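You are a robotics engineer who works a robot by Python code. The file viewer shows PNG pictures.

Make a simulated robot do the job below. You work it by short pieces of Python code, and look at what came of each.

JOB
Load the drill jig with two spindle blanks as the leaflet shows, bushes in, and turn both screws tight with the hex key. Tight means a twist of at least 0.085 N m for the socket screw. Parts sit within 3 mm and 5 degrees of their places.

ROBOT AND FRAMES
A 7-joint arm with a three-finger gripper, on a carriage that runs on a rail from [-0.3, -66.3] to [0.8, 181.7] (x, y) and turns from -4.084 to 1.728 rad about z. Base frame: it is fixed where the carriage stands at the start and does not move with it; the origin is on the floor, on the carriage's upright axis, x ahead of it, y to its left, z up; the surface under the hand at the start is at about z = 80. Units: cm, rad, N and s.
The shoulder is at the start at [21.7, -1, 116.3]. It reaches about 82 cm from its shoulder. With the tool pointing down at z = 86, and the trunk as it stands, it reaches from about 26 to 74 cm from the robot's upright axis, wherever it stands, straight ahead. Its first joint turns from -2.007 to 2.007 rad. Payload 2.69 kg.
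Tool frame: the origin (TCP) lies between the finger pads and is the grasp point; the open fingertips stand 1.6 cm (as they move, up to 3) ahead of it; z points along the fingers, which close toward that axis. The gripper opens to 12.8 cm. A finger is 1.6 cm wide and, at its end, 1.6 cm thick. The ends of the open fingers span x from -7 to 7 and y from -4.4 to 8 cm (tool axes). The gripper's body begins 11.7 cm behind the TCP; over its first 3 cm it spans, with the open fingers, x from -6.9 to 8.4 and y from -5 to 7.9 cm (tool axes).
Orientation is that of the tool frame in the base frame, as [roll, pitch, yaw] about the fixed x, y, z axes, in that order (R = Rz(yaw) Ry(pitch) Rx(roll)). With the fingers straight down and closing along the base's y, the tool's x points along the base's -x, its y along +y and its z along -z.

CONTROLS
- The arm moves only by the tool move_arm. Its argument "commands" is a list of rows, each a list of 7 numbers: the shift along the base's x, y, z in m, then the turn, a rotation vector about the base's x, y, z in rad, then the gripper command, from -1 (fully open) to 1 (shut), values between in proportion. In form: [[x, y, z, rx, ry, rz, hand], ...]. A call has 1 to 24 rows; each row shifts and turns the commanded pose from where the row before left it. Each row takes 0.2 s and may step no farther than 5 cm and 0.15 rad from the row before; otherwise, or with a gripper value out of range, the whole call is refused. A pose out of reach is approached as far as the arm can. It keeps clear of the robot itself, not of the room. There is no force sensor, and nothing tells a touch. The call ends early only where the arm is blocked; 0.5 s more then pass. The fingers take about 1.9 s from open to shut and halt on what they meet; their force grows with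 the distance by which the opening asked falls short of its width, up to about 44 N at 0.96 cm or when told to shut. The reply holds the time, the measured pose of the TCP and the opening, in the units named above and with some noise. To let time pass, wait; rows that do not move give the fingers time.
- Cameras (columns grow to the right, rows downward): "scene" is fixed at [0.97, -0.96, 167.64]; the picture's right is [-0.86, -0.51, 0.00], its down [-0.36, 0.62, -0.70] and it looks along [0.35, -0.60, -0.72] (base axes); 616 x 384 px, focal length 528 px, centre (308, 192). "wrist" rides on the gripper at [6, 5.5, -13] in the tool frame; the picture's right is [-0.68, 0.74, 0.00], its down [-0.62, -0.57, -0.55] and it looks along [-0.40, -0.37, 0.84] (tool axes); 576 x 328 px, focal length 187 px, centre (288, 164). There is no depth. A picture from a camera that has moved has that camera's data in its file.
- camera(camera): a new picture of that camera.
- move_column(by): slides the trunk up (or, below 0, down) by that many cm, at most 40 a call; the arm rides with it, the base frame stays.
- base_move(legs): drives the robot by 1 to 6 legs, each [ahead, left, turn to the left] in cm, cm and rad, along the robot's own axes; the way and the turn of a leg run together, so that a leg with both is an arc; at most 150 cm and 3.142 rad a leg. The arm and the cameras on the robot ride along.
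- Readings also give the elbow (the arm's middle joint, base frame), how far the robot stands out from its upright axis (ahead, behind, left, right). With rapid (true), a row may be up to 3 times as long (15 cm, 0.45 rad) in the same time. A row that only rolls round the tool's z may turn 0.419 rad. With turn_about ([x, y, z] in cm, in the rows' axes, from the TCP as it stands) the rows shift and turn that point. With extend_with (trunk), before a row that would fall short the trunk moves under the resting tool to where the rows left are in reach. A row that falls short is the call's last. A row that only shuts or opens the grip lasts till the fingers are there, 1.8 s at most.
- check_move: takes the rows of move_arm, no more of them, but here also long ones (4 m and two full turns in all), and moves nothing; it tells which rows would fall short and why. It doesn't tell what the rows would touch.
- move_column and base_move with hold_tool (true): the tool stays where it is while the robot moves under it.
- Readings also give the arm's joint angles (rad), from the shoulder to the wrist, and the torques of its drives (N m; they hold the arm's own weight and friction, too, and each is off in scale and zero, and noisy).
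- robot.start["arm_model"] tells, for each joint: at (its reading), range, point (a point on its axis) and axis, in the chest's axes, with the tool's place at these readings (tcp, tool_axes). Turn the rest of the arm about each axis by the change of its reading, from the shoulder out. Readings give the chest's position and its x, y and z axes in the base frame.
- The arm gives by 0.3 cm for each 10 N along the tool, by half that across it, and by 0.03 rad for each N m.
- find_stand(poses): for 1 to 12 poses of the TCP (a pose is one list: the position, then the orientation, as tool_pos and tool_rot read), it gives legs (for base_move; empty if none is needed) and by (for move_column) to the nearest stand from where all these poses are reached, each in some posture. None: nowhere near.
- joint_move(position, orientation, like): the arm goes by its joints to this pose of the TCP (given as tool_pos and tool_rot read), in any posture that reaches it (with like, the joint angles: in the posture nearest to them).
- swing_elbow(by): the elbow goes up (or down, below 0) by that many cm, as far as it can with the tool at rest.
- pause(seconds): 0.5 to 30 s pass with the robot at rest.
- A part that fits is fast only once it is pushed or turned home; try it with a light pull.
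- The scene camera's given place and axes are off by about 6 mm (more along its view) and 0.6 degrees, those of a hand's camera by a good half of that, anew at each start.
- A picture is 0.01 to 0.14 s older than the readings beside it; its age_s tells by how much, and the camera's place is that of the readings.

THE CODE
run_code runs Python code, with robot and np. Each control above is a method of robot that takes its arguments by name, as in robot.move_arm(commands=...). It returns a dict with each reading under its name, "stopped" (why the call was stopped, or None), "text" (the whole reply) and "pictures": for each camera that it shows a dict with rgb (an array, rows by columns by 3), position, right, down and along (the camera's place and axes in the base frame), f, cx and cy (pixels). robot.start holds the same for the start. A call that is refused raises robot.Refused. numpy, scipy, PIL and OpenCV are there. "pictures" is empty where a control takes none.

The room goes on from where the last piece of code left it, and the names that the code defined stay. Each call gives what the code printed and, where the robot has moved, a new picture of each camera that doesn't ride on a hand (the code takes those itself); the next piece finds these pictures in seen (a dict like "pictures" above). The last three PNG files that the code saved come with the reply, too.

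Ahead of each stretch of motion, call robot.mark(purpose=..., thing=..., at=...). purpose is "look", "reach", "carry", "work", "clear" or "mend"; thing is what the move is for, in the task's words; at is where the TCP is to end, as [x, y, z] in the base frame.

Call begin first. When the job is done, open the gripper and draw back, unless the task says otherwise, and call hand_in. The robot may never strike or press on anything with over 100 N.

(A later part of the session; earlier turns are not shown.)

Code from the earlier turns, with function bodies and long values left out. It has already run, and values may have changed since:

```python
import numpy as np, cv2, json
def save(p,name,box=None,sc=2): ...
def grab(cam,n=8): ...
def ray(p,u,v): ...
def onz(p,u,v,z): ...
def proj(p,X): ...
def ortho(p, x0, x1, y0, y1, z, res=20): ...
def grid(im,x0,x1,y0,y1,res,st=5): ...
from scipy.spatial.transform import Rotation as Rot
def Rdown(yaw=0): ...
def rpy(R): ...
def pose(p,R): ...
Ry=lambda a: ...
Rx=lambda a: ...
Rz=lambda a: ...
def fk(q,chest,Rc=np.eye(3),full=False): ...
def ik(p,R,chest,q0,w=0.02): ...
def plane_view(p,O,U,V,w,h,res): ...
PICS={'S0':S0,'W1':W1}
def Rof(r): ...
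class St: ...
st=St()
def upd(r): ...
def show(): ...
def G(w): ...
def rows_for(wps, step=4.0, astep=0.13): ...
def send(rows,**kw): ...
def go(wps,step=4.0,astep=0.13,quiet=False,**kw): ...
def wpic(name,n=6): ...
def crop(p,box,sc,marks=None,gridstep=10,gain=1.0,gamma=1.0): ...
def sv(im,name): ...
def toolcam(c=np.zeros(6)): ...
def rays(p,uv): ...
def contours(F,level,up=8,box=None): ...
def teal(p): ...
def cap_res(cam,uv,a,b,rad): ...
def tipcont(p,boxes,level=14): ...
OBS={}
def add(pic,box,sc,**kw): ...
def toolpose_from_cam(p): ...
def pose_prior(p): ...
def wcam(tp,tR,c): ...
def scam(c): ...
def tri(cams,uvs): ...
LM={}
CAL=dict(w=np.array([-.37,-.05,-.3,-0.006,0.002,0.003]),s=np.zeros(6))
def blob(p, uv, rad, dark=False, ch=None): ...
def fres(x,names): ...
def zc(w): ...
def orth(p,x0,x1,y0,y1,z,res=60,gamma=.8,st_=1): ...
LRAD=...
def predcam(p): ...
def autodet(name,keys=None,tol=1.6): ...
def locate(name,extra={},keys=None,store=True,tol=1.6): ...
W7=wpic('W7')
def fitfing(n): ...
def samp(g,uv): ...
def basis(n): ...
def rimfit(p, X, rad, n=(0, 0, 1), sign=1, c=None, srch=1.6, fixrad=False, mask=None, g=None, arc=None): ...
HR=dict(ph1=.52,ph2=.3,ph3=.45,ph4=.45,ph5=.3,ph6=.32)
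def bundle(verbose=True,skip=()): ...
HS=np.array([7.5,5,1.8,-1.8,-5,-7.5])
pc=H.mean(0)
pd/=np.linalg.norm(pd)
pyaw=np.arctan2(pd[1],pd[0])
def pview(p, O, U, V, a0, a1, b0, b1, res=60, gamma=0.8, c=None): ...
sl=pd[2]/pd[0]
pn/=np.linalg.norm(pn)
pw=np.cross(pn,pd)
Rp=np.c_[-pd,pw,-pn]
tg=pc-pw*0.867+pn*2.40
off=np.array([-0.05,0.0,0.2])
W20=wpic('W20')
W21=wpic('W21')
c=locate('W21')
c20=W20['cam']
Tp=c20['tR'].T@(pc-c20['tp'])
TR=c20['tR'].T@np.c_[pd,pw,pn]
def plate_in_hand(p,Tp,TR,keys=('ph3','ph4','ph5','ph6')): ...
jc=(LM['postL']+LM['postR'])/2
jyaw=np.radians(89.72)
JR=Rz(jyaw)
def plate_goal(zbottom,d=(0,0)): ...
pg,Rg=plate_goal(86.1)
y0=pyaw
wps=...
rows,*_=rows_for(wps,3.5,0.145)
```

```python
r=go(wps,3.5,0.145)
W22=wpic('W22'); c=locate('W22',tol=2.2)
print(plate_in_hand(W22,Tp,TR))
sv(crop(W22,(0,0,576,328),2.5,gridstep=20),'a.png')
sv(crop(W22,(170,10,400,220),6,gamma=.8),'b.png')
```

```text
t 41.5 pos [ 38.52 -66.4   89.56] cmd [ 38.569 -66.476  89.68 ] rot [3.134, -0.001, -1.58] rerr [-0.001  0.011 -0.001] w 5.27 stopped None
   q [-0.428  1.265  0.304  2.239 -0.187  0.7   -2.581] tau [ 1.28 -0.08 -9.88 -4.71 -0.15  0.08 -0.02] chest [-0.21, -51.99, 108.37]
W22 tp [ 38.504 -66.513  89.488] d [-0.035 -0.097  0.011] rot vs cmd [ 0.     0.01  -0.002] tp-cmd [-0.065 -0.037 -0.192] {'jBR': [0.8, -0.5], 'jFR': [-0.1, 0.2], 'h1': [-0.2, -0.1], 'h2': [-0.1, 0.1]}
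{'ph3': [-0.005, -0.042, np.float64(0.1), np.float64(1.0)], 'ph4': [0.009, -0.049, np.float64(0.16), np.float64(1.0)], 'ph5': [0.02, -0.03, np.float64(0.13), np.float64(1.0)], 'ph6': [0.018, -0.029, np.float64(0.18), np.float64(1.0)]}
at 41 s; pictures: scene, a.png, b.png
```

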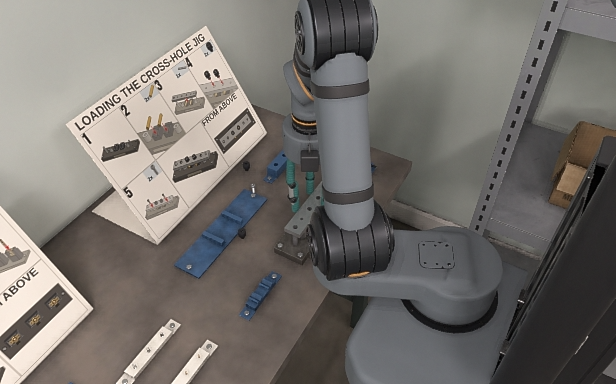

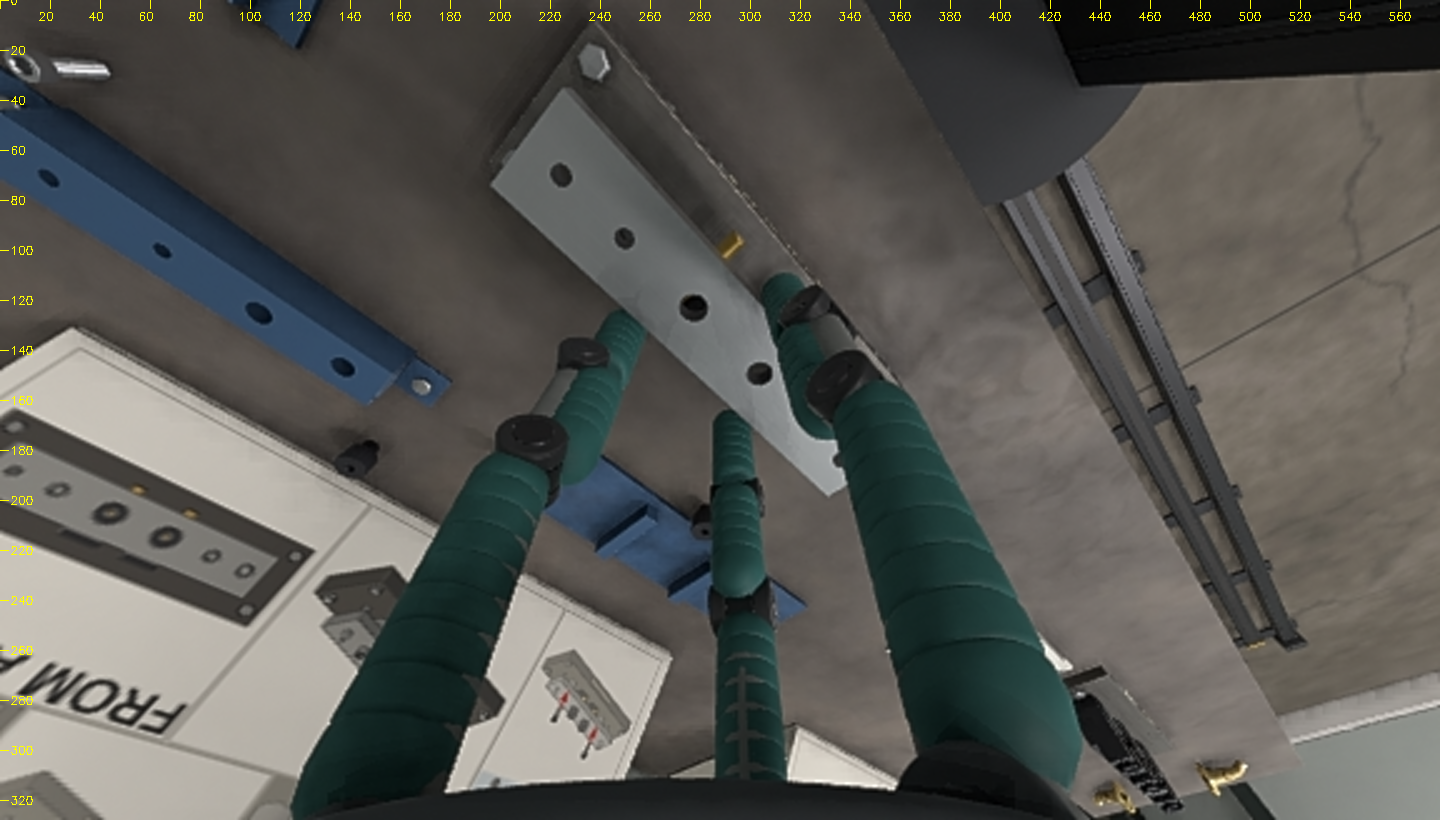

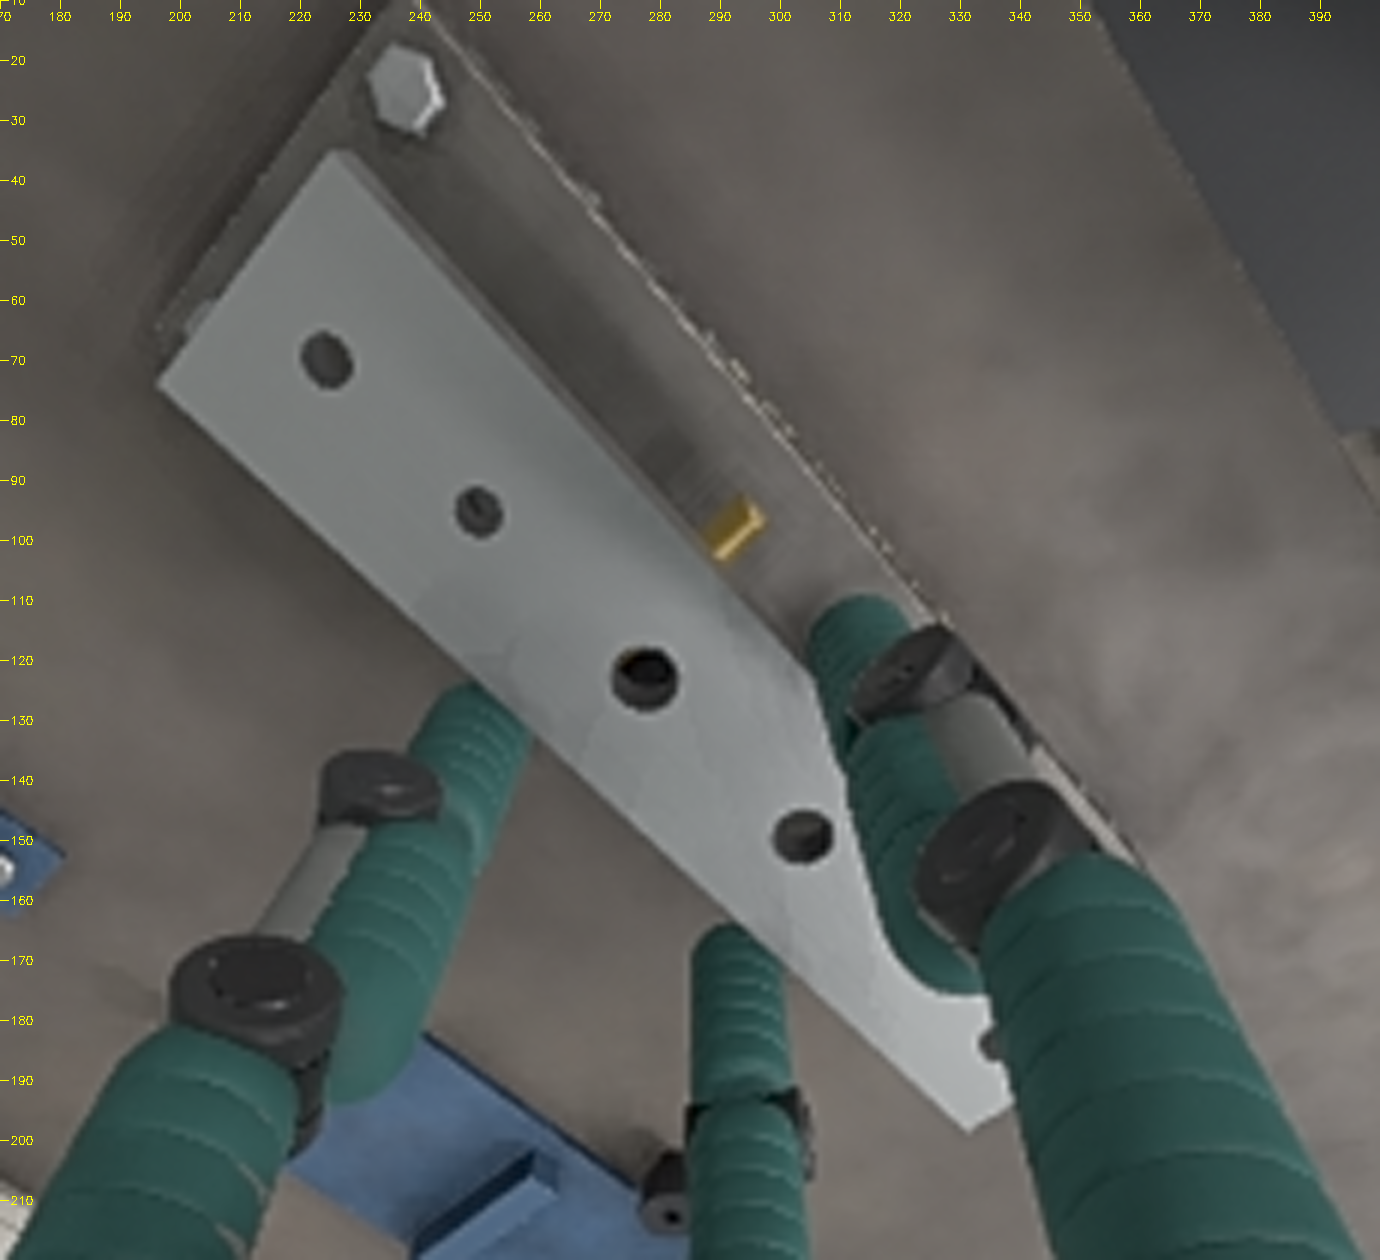

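```python
OBS.pop(('W22','jBR'),None)
BH=dict(h1=.5,h2=.5,h3=.3,h4=.3)
for name in PICS:
    p=PICS[name]
    if name[0]=='S' or 'cam' not in p: continue
    out=[]
    for k,rad in BH.items():
        f=rimfit(p,LM[k],rad,(0,0,1),1,g=p['rgbf'][...,2],mask=cv2.dilate((teal(p)>25).astype(np.uint8),np.ones((3,3))))
        if f and f[3]>0.85 and f[2]<0.3 and abs(f[1]-rad)<0.13:
            uv=proj(p['cam'],f[0]); out.append((k,round(float(f[1]),3),round(float(f[2]),2))); OBS[(name,k)]=uv
    print(name,out)
add('W22',(0,0),2.5,bL=(421,386))
bundle(False)
print({k:LM[k] for k in('h1','h2','h3','h4','jFR','postL','postR','dowL','dowR')})
sv(np.vstack([orth(W22,33,42,-79,-62,81.8,70,.6),orth(W7,33,42,-79,-62,81.8,70,.6)]),'a.png')
sv(crop(W22,(0,0,190,200),6,gamma=.7),'b.png')
```

```text
W1 [('h1', 0.504, 0.07), ('h4', 0.281, 0.09)]
W2 [('h3', 0.281, 0.14), ('h4', 0.272, 0.11)]
W3 [('h1', 0.473, 0.09), ('h2', 0.461, 0.16), ('h3', 0.245, 0.08)]
W4 [('h1', 0.505, 0.17), ('h2', 0.481, 0.18), ('h3', 0.321, 0.14), ('h4', 0.304, 0.17)]
W5 [('h1', 0.493, 0.23), ('h2', 0.498, 0.25), ('h3', 0.313, 0.14), ('h4', 0.327, 0.19)]
W6 [('h1', 0.514, 0.22), ('h2', 0.515, 0.2), ('h3', 0.317, 0.16), ('h4', 0.278, 0.21)]
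W7 [('h4', 0.286, 0.13)]
W8 [('h1', 0.504, 0.24), ('h2', 0.496, 0.24), ('h3', 0.272, 0.18), ('h4', 0.313, 0.17)]
W9 [('h1', 0.517, 0.29), ('h3', 0.303, 0.3), ('h4', 0.305, 0.13)]
W10 [('h1', 0.512, 0.12), ('h2', 0.502, 0.27), ('h4', 0.273, 0.22)]
W11 [('h1', 0.507, 0.13), ('h4', 0.263, 0.11)]
W12 [('h1', 0.519, 0.12), ('h4', 0.294, 0.11)]
W13 [('h1', 0.522, 0.13), ('h4', 0.269, 0.13)]
W14 [('h2', 0.508, 0.22)]
W15 [('h1', 0.485, 0.2), ('h2', 0.507, 0.18)]
W16 [('h3', 0.295, 0.12), ('h4', 0.274, 0.06)]
W17 [('h3', 0.286, 0.12), ('h4', 0.32, 0.24)]
W18 [('h3', 0.29, 0.17), ('h4', 0.282, 0.16)]
W19 [('h2', 0.469, 0.17)]
W20 [('h1', 0.526, 0.28)]
W21 [('h1', 0.481, 0.26), ('h2', 0.481, 0.19), ('h3', 0.285, 0.17)]
W22 [('h1', 0.528, 0.14), ('h2', 0.531, 0.14), ('h3', 0.308, 0.18), ('h4', 0.312, 0.17)]
wrist [-0.225  0.134 -0.402] [ 0.9 -2.1  1.7] +- [0.042 0.046 0.106 0.001 0.001 0.001] 
scene [ 0.024 -0.156 -0.226  0.001 -0.007 -0.013] axis res [-0.038  0.008]
W20 d [ 0.002  0.003 -0.03   0.     0.    -0.   ] rms 0.15 []
W21 d [ 0.007 -0.014  0.016 -0.    -0.    -0.001] rms 0.13 []
W22 d [-0.01  -0.032  0.    -0.    -0.    -0.   ] rms 0.15 []
{'h1': array([ 53.661, -76.885,  82.481]), 'h2': array([ 53.648, -80.682,  82.485]), 'h3': array([ 53.621, -84.489,  82.485]), 'h4': array([ 53.634, -88.295,  82.482]), 'jFR': array([ 35.212, -76.048,  82.239]), 'postL': array([ 37.695, -61.514,  83.57 ]), 'postR': array([ 37.641, -71.542,  83.516]), 'dowL': array([ 37.69 , -58.989,  85.425]), 'dowR': array([ 37.618, -73.958,  85.47 ])}
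at 41 s; pictures: a.png, b.png
```

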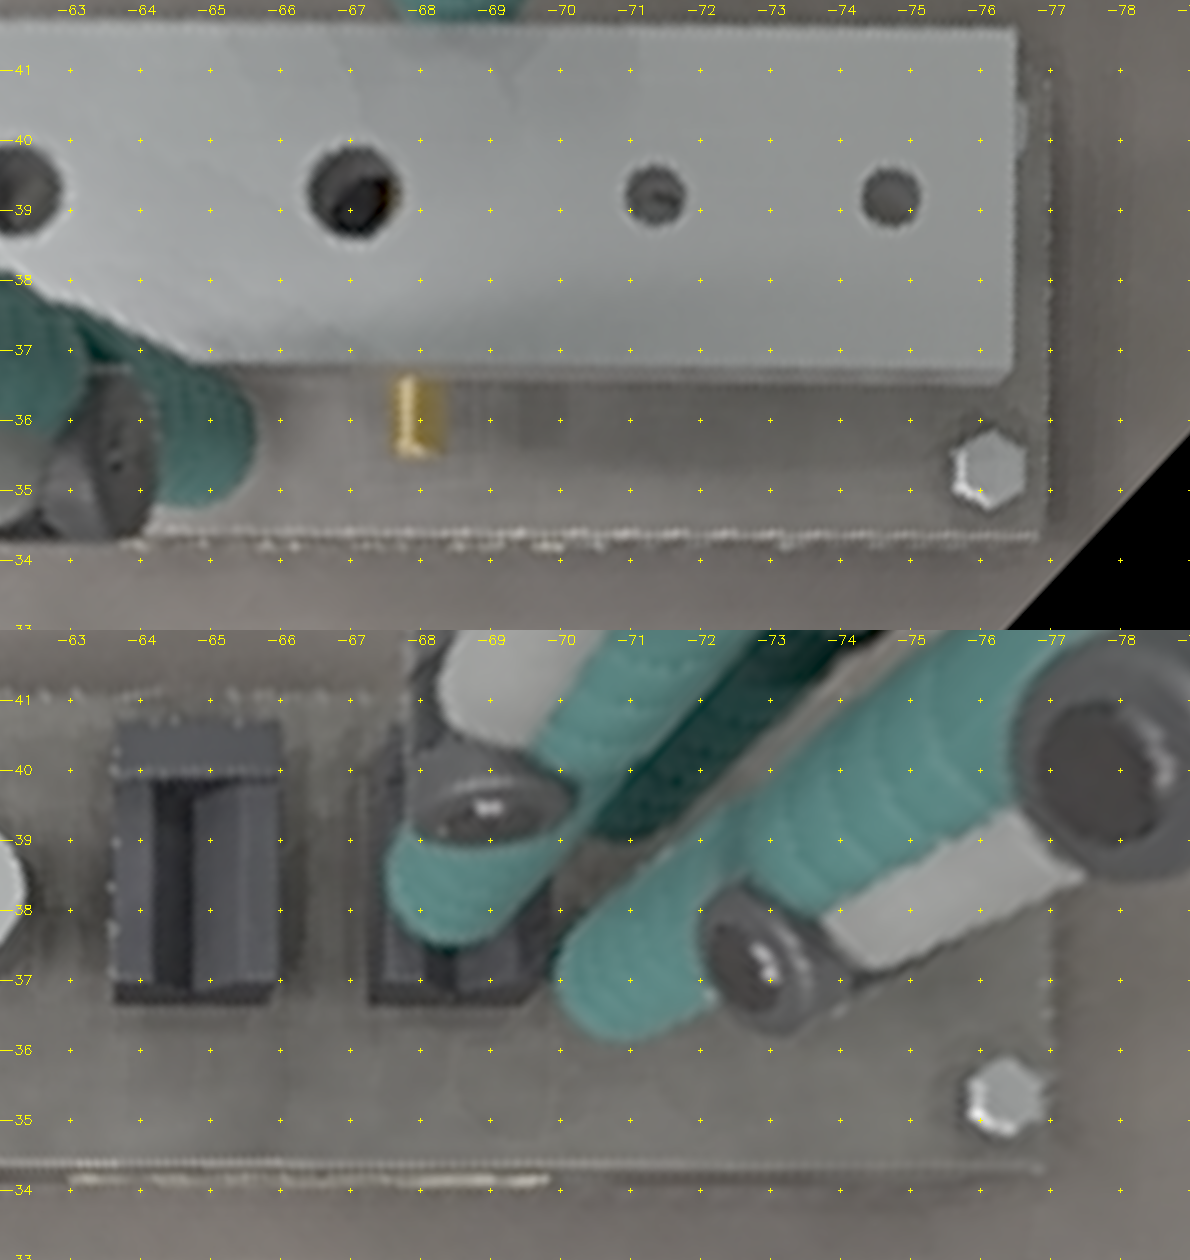

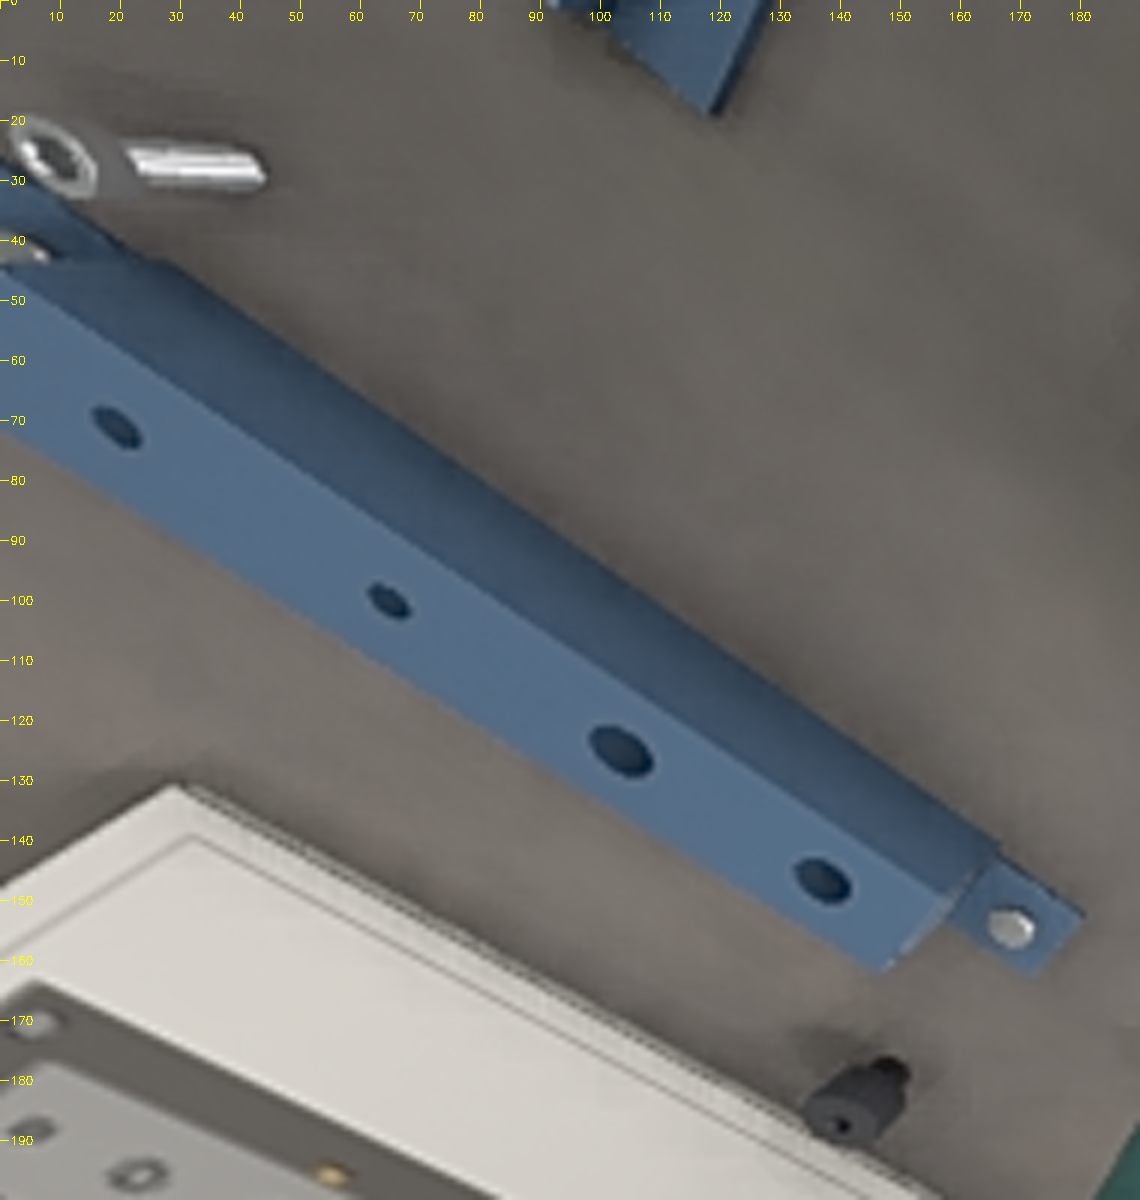

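```python
add('W22',(0,0),6,scr2=(52,157),bush2=(841,1122))
LRAD.update(h3=.3,h4=.3)
def autodet(name,keys=None,tol=1.6):
    p=PICS[name];c=predcam(p);T=cv2.dilate((teal(p)>12).astype(np.uint8),np.ones((3,3)))
    out={}
    for k in (keys or list(LRAD)+list(RIMS)):
        if k not in LM or k in out: continue
        dep=(LM[k]-c['position'])@c['along']
        if dep<3: continue
        uv=proj(c,LM[k])
        if not(6<uv[0]<570 and 6<uv[1]<322): continue
        if k in RIMS:
            rad,sg,ch=RIMS[k]
            if rad*187/dep<1.6: continue
            f=rimfit(p,LM[k],rad,(0,0,1),sg,c=c,srch=2.0,g=None if ch is None else p['rgbf'][...,ch],mask=None if ch is None else cv2.dilate((teal(p)>25).astype(np.uint8),np.ones((3,3))))
            if f and f[3]>0.8 and f[2]<0.28 and abs(f[1]-rad)<0.08: out[k]=proj(c,f[0])
            continue
        rad=LRAD[k]*187/dep*1.05
        if rad<1.8: continue
        R=int(rad*1.3+2)
        if T[max(0,int(uv[1])-R):int(uv[1])+R+1,max(0,int(uv[0])-R):int(uv[0])+R+1].any(): continue
        with np.errstate(all='ignore'): b=blob(p,uv,rad)
        if b is None or not np.all(np.isfinite(b)) or np.linalg.norm(b-uv)>tol: continue
        out[k]=b
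    return out
RIMS=dict(h1=(.51,1,2),h2=(.51,1,2),h3=(.3,1,2),h4=(.3,1,2))
H=np.array([LM['ph%d'%i] for i in range(1,7)]); pc=H.mean(0); pd=(HS@(H-pc))/(HS@HS); print(np.linalg.norm(pd)); pd/=np.linalg.norm(pd)
sl=pd[2]/pd[0]; pn=np.array([-sl,0,1.]);pn/=np.linalg.norm(pn); pw=np.cross(pn,pd)
c20=W20['cam']; Tp=c20['tR'].T@(pc-c20['tp']); TR=c20['tR'].T@np.c_[pd,pw,pn]
d=plate_in_hand(W22,Tp,TR); print(d)
dd=np.array([v[:2] for v in d.values()]); Tp=Tp+TR[:,:2]@dd.mean(0); print(Tp)
jc=(LM['postL']+LM['postR'])/2; print(jc,(LM['dowL']+LM['dowR'])/2,np.mean([LM[k] for k in('jFL','jFR','jBL','jBR')],0))
def plate_err(c):
    P=c['tp']+c['tR']@Tp; Rw=c['tR']@TR
    for s_ in(7.52,-7.52):
        print('  hole bottom - dowel',(P+Rw[:,0]*s_-Rw[:,2]*1.0)-np.r_[(jc+JR[:,0]*s_)[:2],0])
    print('  rot',Rot.from_matrix(Rw@JR.T).as_rotvec())
plate_err(W22['cam'])
def corr(c,p,R):
    # commanded pose that brings the tool from its seen pose to (p,R)
    return st.cp+(p-c['tp']), R@c['tR'].T@st.cR
pg,Rg=plate_goal(85.62); cp,cR=corr(W22['cam'],pg,Rg)
cR=Rot.from_rotvec([0,0.003,0]).as_matrix()@cR
r=go([(cp,cR,None,3)])
W23=wpic('W23'); c=locate('W23',keys=['jFR','h1','h2','h3','h4','kB','kF','jFL','jBL']); plate_err(c)
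sv(crop(W23,(170,10,400,220),6,gamma=.8),'b.png')
```

```text
1.002626129888077
{'ph3': [-0.024, -0.03, np.float64(0.1), np.float64(1.0)], 'ph4': [-0.008, -0.038, np.float64(0.16), np.float64(1.0)], 'ph5': [0.004, -0.021, np.float64(0.13), np.float64(1.0)], 'ph6': [0.003, -0.022, np.float64(0.17), np.float64(1.0)]}
[0.124 0.874 2.279]
[ 37.668 -66.528  83.543] [ 37.654 -66.474  85.448] [ 37.658 -66.458  82.209]
  hole bottom - dowel [-0.021 -0.036 86.199]
  hole bottom - dowel [-0.06  -0.036 86.212]
  rot [-0.001  0.01  -0.003]
t 42.3 pos [ 38.59 -66.44  88.85] cmd [ 38.577 -66.441  89.104] rot [-3.135, -0.001, -1.579] rerr [-0.002  0.003 -0.003] w 5.27 stopped None
   q [-0.431  1.278  0.318  2.255 -0.161  0.654 -2.587] tau [  0.66   0.09 -10.    -4.21   0.05  -0.1    0.01] chest [-0.23, -51.97, 108.37]
W23 tp [ 38.587 -66.493  88.88 ] d [-0.02  -0.036  0.036] rot vs cmd [-0.003  0.003 -0.005] tp-cmd [ 0.01  -0.052 -0.224] {'jFR': [0.2, 0.2], 'h1': [-0.1, -0.2], 'h2': [-0.0, -0.0], 'h3': [-0.0, -0.2], 'h4': [-0.1, 0.1]}
  hole bottom - dowel [ 0.082 -0.089 85.568]
  hole bottom - dowel [ 0.043 -0.089 85.623]
  rot [-0.004 -0.004 -0.003]
at 42 s; pictures: scene, b.png
```

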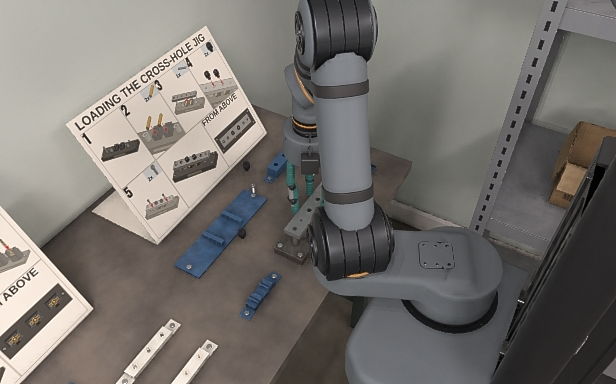

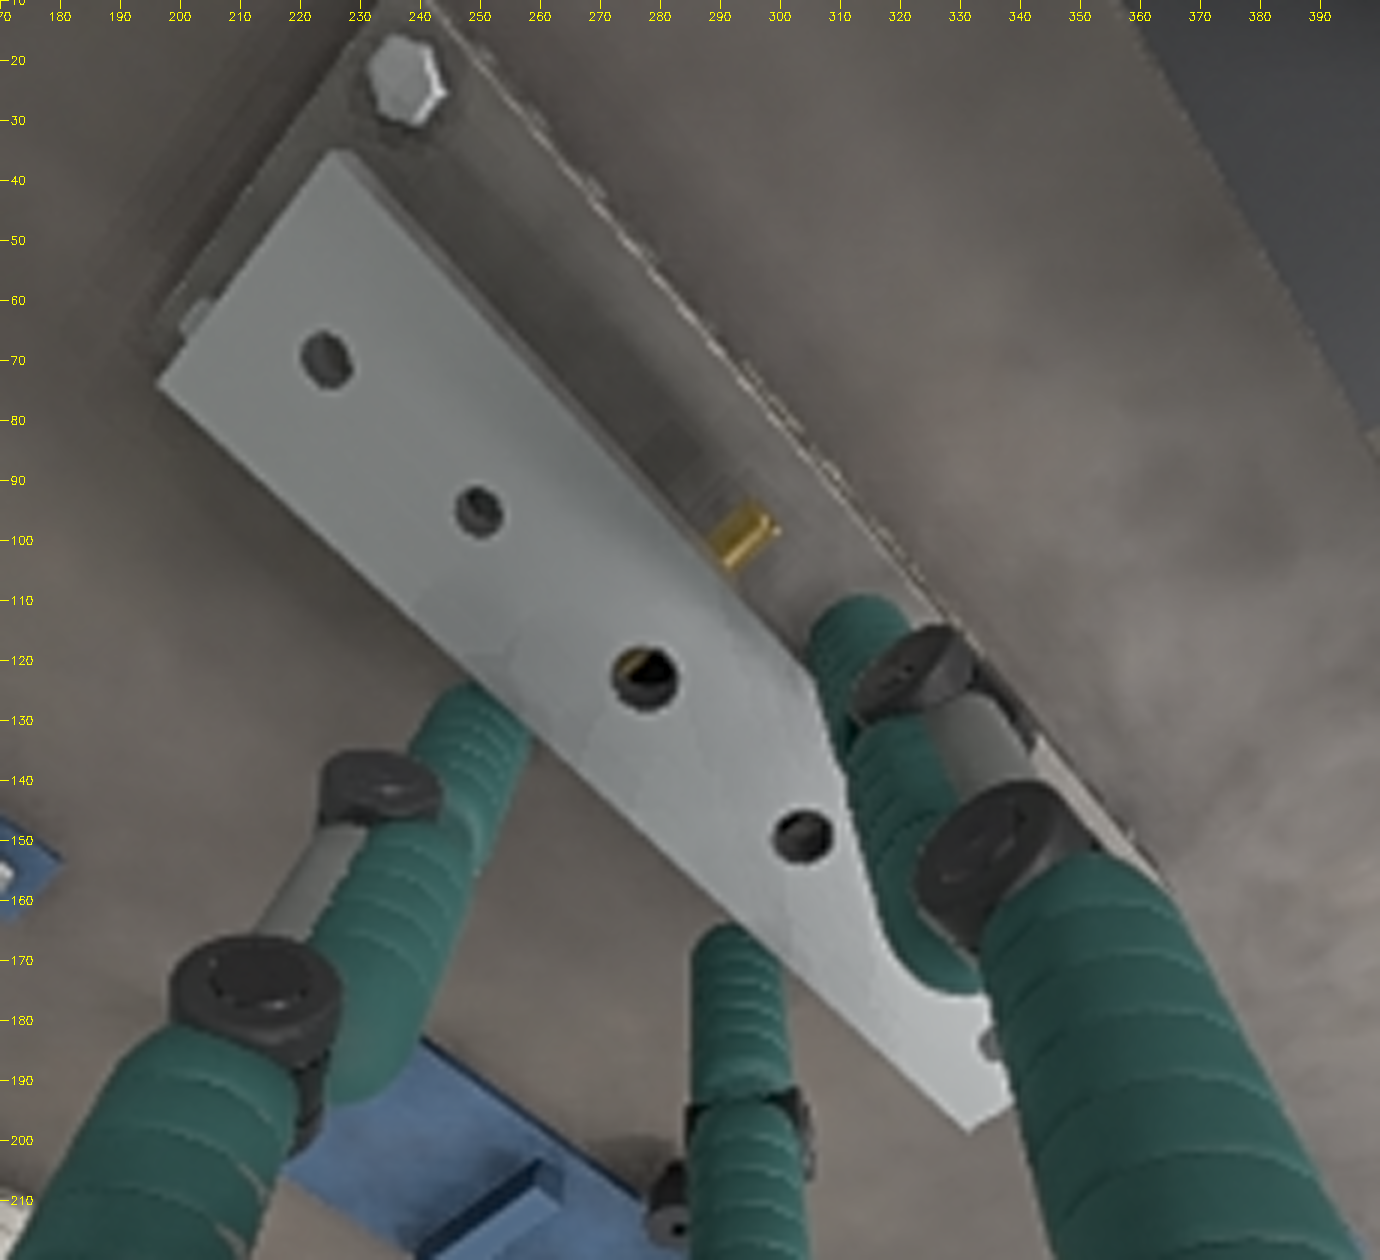

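```python
jc=np.array([37.662,-66.50,83.54])
cR=Rot.from_rotvec([0.003,0.002,0.002]).as_matrix()@st.cR
cp=st.cp+np.array([-0.06,0.10,-0.03])
r=go([(cp,cR,None,1),(cp+[0,0,-0.9],None,None,4)])
JK=['jFR','h1','h2','h3','h4','kB','kF','jFL','jBL']
W24=wpic('W24'); c=locate('W24',keys=JK); plate_err(c); print(plate_in_hand(W24,Tp,TR))
sv(crop(W24,(170,10,400,220),6,gamma=.8),'b.png')
```

```text
t 43.6 pos [ 38.57 -66.35  87.99] cmd [ 38.517 -66.341  88.174] rot [-3.135, 0.004, -1.575] rerr [-0.     0.001 -0.001] w 5.27 stopped None
   q [-0.433  1.279  0.344  2.264 -0.145  0.618 -2.588] tau [ 1.11  0.29 -9.88 -4.17 -0.02 -0.06 -0.06] chest [-0.22, -51.97, 108.37]
W24 tp [ 38.56  -66.394  87.976] d [-0.015 -0.07   0.023] rot vs cmd [ 0.     0.001 -0.002] tp-cmd [ 0.043 -0.053 -0.198] {'jFR': [0.1, 0.0], 'h1': [-0.1, -0.2], 'h2': [-0.0, 0.0], 'h3': [-0.1, 0.0]}
  hole bottom - dowel [ 0.029  0.001 84.714]
  hole bottom - dowel [ 0.056  0.001 84.668]
  rot [ 0.003 -0.004  0.002]
{'ph3': [-0.013, -0.006, np.float64(0.12), np.float64(1.0)], 'ph4': [0.002, -0.002, np.float64(0.16), np.float64(1.0)], 'ph5': [0.01, 0.004, np.float64(0.13), np.float64(1.0)], 'ph6': [0.01, 0.008, np.float64(0.2), np.float64(1.0)]}
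at 44 s; pictures: scene, b.png
```

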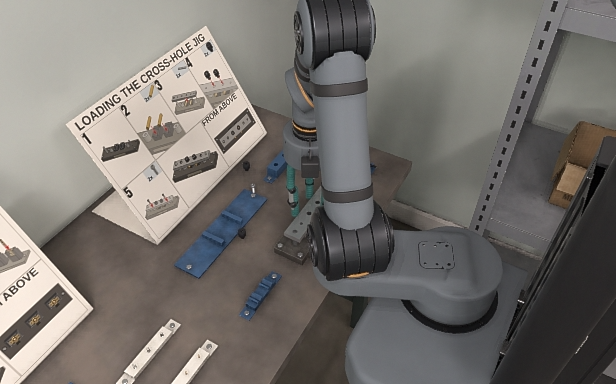

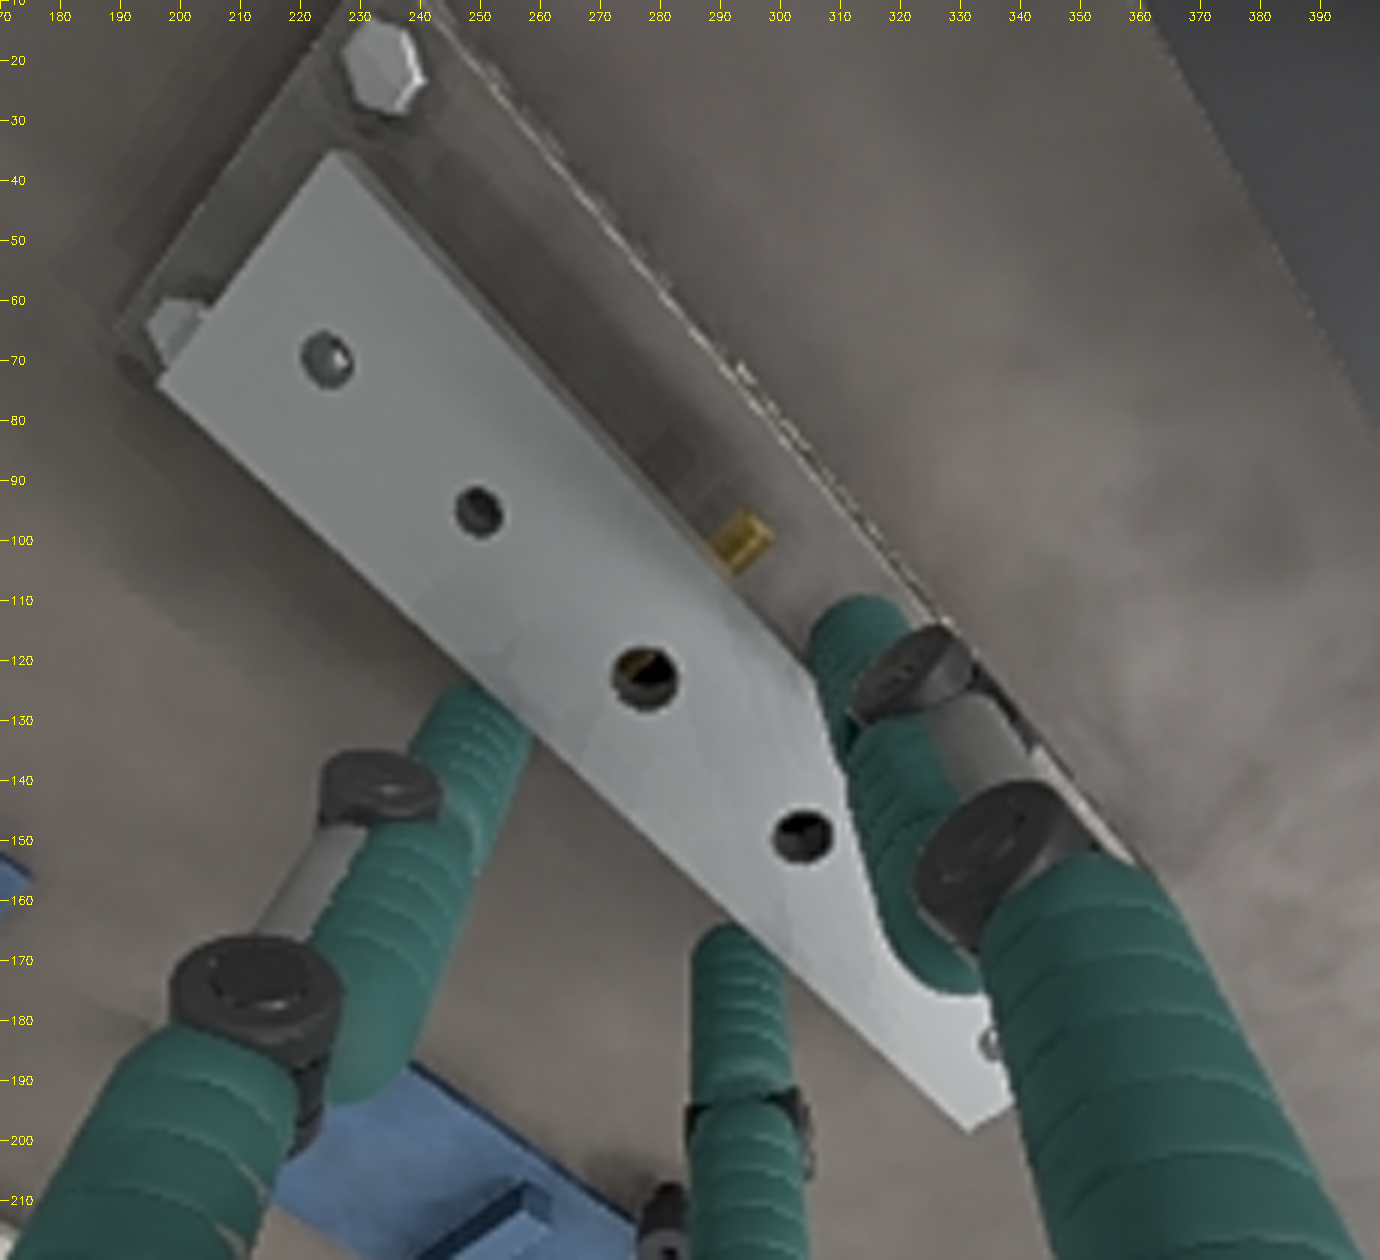

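```python
cR=Rot.from_rotvec([-0.001,0.002,-0.001]).as_matrix()@st.cR
r=go([(st.cp+[-0.03,0,-1.25],cR,None,5)])
W25=wpic('W25'); c=locate('W25',keys=JK+['jBR']); plate_err(c); print(plate_in_hand(W25,Tp,TR))
sv(crop(W25,(170,10,400,220),6,gamma=.8),'b.png')
```

```text
t 44.8 pos [ 38.44 -66.44  86.92] cmd [ 38.487 -66.341  86.924] rot [-3.135, 0.004, -1.575] rerr [ 0.001 -0.001  0.   ] w 5.27 stopped None
   q [-0.438  1.286  0.38   2.272 -0.131  0.564 -2.576] tau [ 2.81  0.55 -8.22 -2.8  -0.24  0.08 -0.12] chest [-0.22, -51.95, 108.39]
W25 tp [ 38.512 -66.395  86.855] d [ 0.003 -0.024 -0.023] rot vs cmd [ 0.001  0.    -0.001] tp-cmd [ 0.025 -0.054 -0.069] {'jFR': [0.3, 0.3], 'h1': [-0.0, -0.1], 'h2': [-0.1, 0.0], 'h3': [0.0, -0.1], 'jBR': [-0.3, -0.2]}
  hole bottom - dowel [-0.025 -0.002 83.59 ]
  hole bottom - dowel [ 0.006 -0.002 83.551]
  rot [ 0.003 -0.003  0.002]
{'ph3': [-0.015, -0.006, np.float64(0.11), np.float64(1.0)], 'ph4': [0.004, -0.011, np.float64(0.11), np.float64(1.0)], 'ph5': [0.011, 0.006, np.float64(0.11), np.float64(1.0)], 'ph6': [0.018, 0.02, np.float64(0.35), np.float64(0.73)]}
at 45 s; pictures: scene, b.png
```

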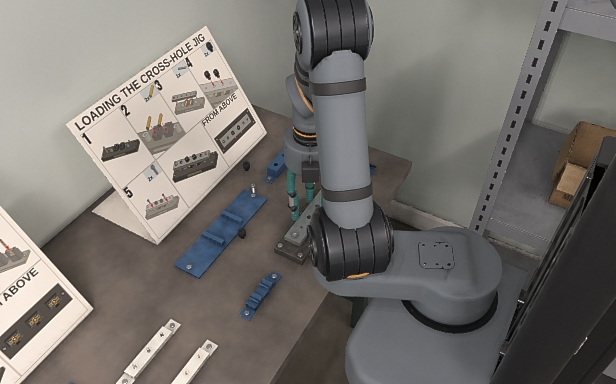

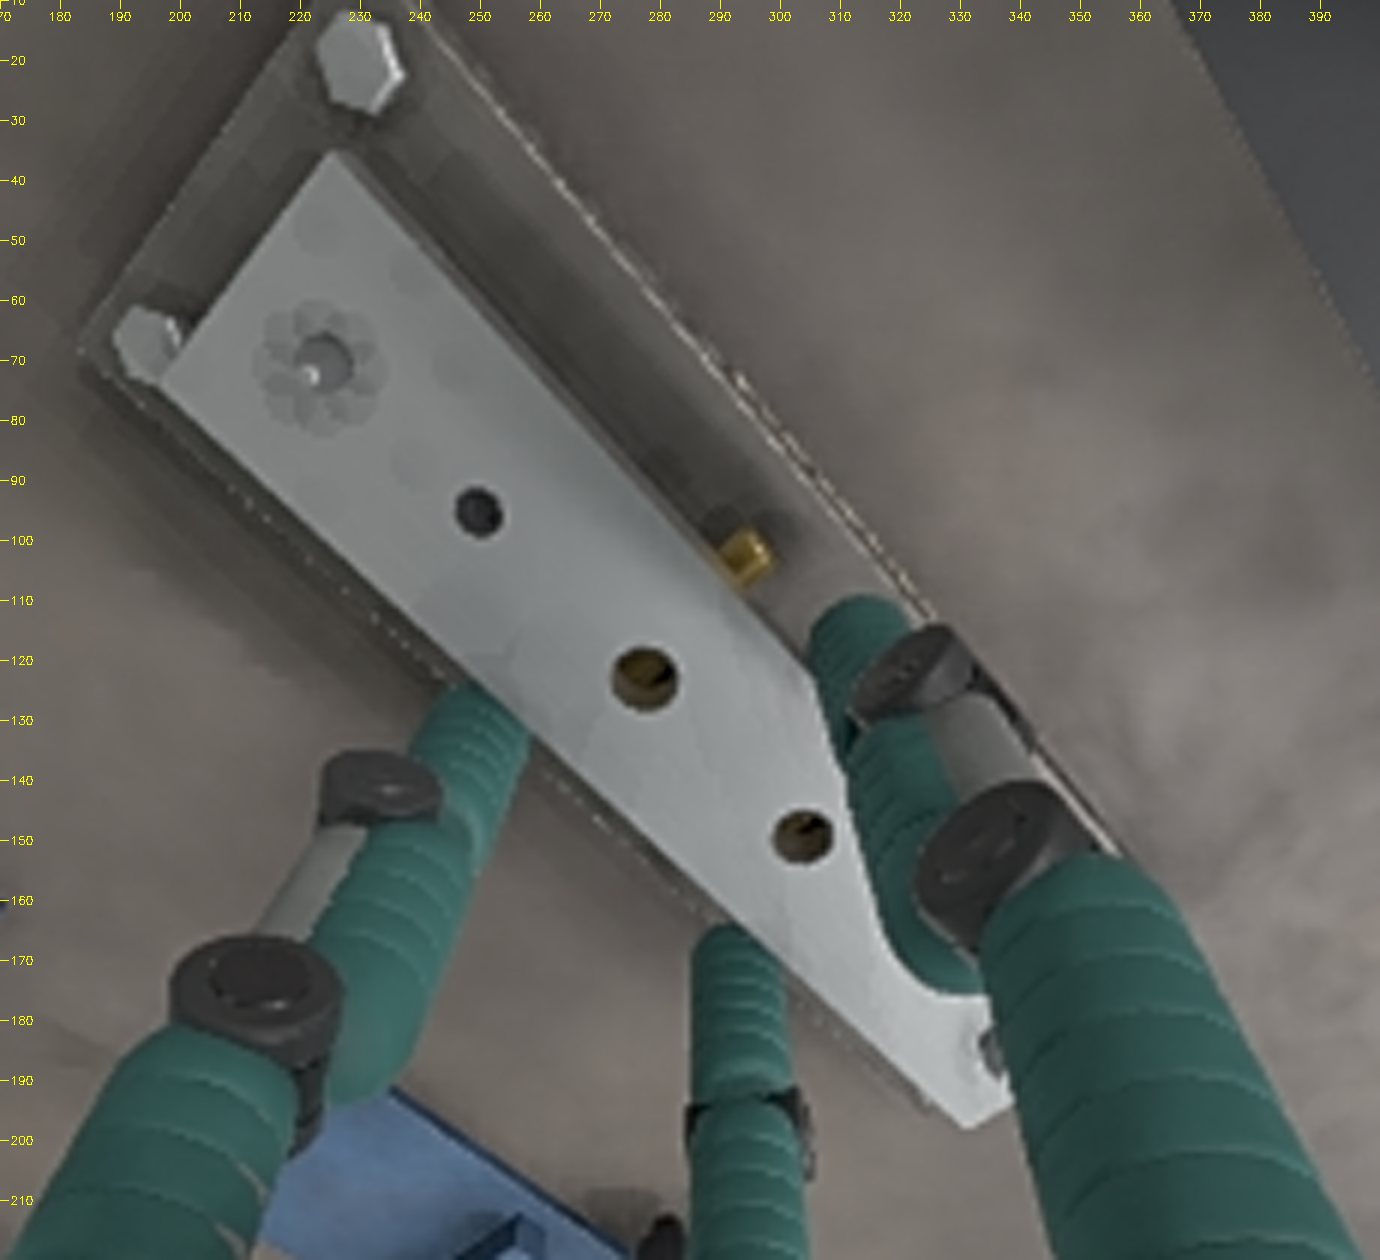

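```python
robot.mark(purpose='clear',thing='bush plate',at=[39.5,-65,90])
r=go([(st.cp+[0,0,0.1],None,G(6.4))])
robot.mark(purpose='reach',thing='first bush',at=[49.1,-56.1,84.0])
b1=LM['bush1']
R90=Rdown(np.pi/2)
r=go([(st.cp+[0,0,2.0],None,None),((40.5,-64.5,90.5),R90,G(5.4)),((b1[0]-0.5,b1[1]-0.8,89.5),None,G(3.6)),((b1[0],b1[1],87.5),None,None,2)],step=3.8)
W26=wpic('W26'); c=locate('W26')
sv(crop(W26,(0,0,576,328),2.5,gridstep=20),'a.png')
sv(crop(W26,(240,80,330,170),12,gamma=.6),'b.png')
```

```text
t 45.6 pos [ 38.48 -66.42  86.87] cmd [ 38.487 -66.341  87.024] rot [-3.135, 0.004, -1.575] rerr [ 0.001 -0.001  0.   ] w 6.43 stopped None
   q [-0.44   1.288  0.379  2.276 -0.131  0.562 -2.574] tau [ 1.14  0.18 -9.33 -3.44 -0.05 -0.02  0.07] chest [-0.25, -51.96, 108.37]
t 47.5 pos [ 49.04 -56.17  87.33] cmd [ 49.096 -56.122  87.5  ] rot [-3.14, 0.002, -1.567] rerr [ 0.002 -0.002  0.004] w 3.58 stopped None
   q [-0.595  0.995  0.485  2.035 -0.182  0.721 -2.169] tau [  1.14   0.8  -10.67  -3.92  -0.04  -0.05  -0.04] chest [-0.26, -51.96, 108.37]
W26 tp [ 49.096 -56.149  87.28 ] d [-0.019 -0.026 -0.004] rot vs cmd [ 0.002 -0.001  0.004] tp-cmd [ 0.001 -0.027 -0.22 ] {'jBL': [-0.0, 0.1], 'pL': [-0.1, -0.0], 'rL': [0.1, -0.1], 'rR': [-0.1, -0.1]}
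at 47 s; pictures: scene, a.png, b.png
```

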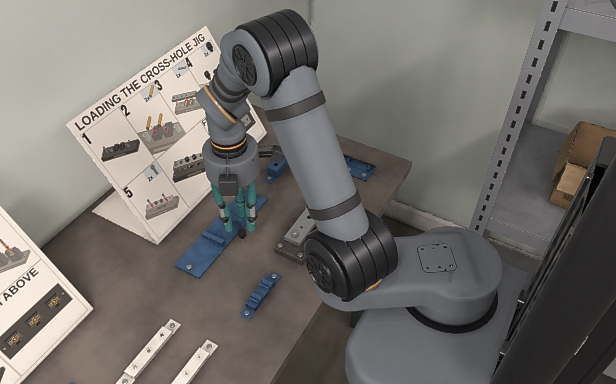

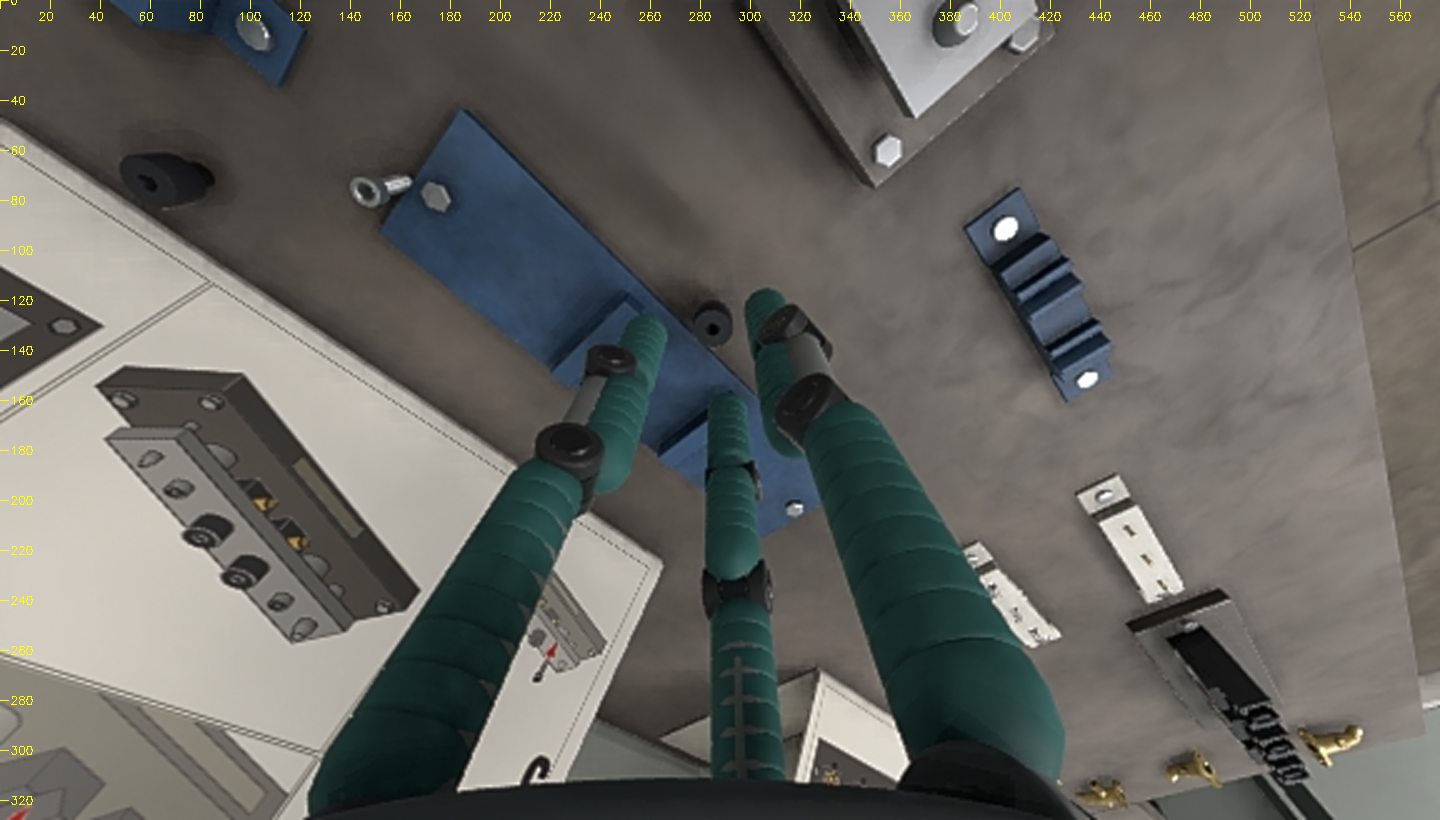

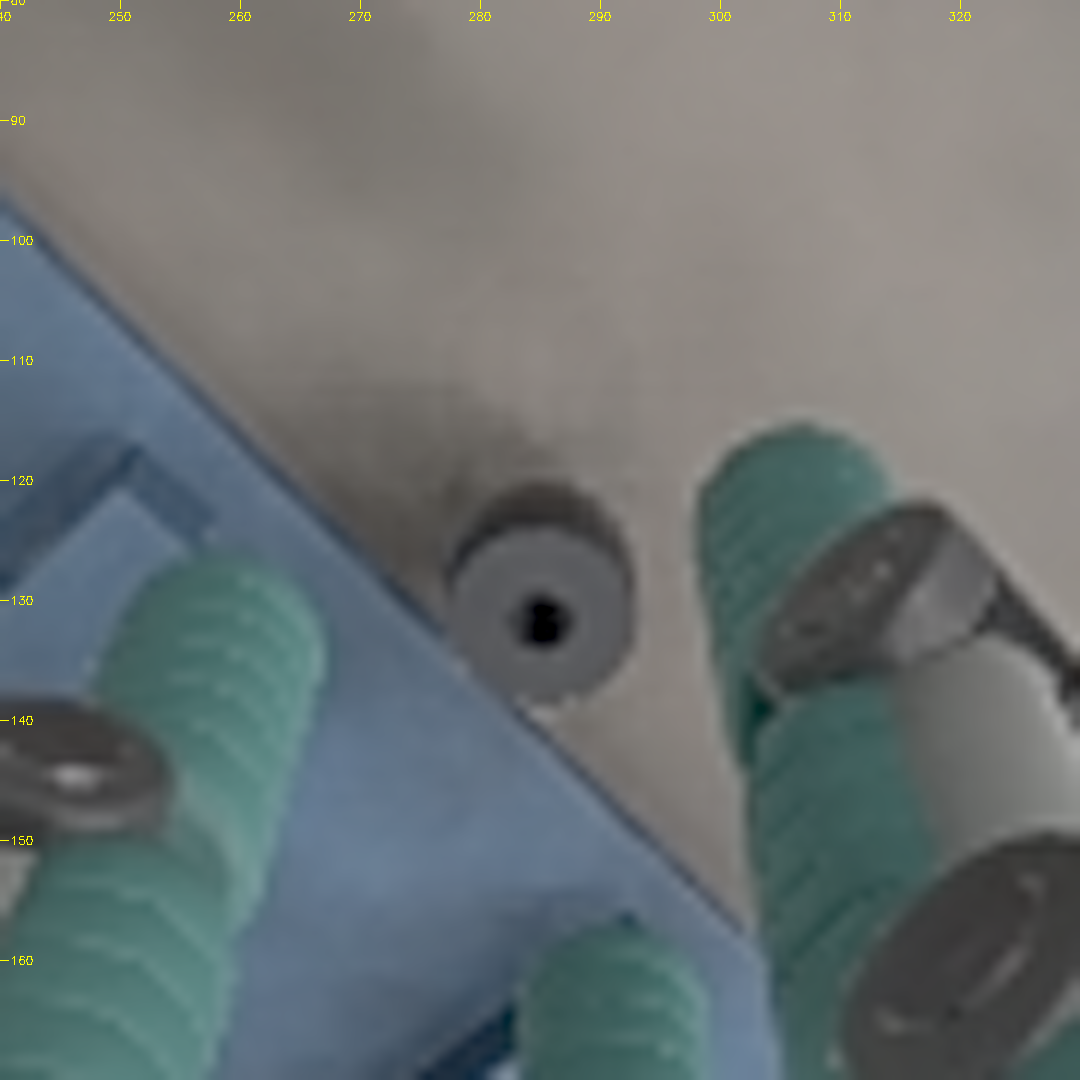

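```python
add('W26',(240,80),12,bush1=(542,614))
sv(np.vstack([crop(W26,(40,50,100,95),14,gamma=.5),crop(W26,(125,55,185,100),14,gamma=.7)]),'a.png')
def sideview(p,X,h0,h1,res=130,gamma=.6,wd=1.5):
    c=p['cam'];d=np.array(X)-c['position'];d[2]=0;d/=np.linalg.norm(d);U=np.array([d[1],-d[0],0])
    return pview(p,[X[0],X[1],80],U,[0,0,1],-wd,wd,h0,h1,res,gamma)
sv(np.hstack([sideview(W7,LM['bush1'],-1,4),sideview(W26,LM['bush2'],-1,4),sideview(W22,LM['bush2'],-1,4)]),'b.png')
sv(np.hstack([sideview(W7,LM['scr1'],-1,4),sideview(W26,LM['scr1'],-1,4),sideview(W22,LM['scr2'],-1,4)]),'c.png')
```

```text
at 47 s; pictures: a.png, b.png, c.png
```

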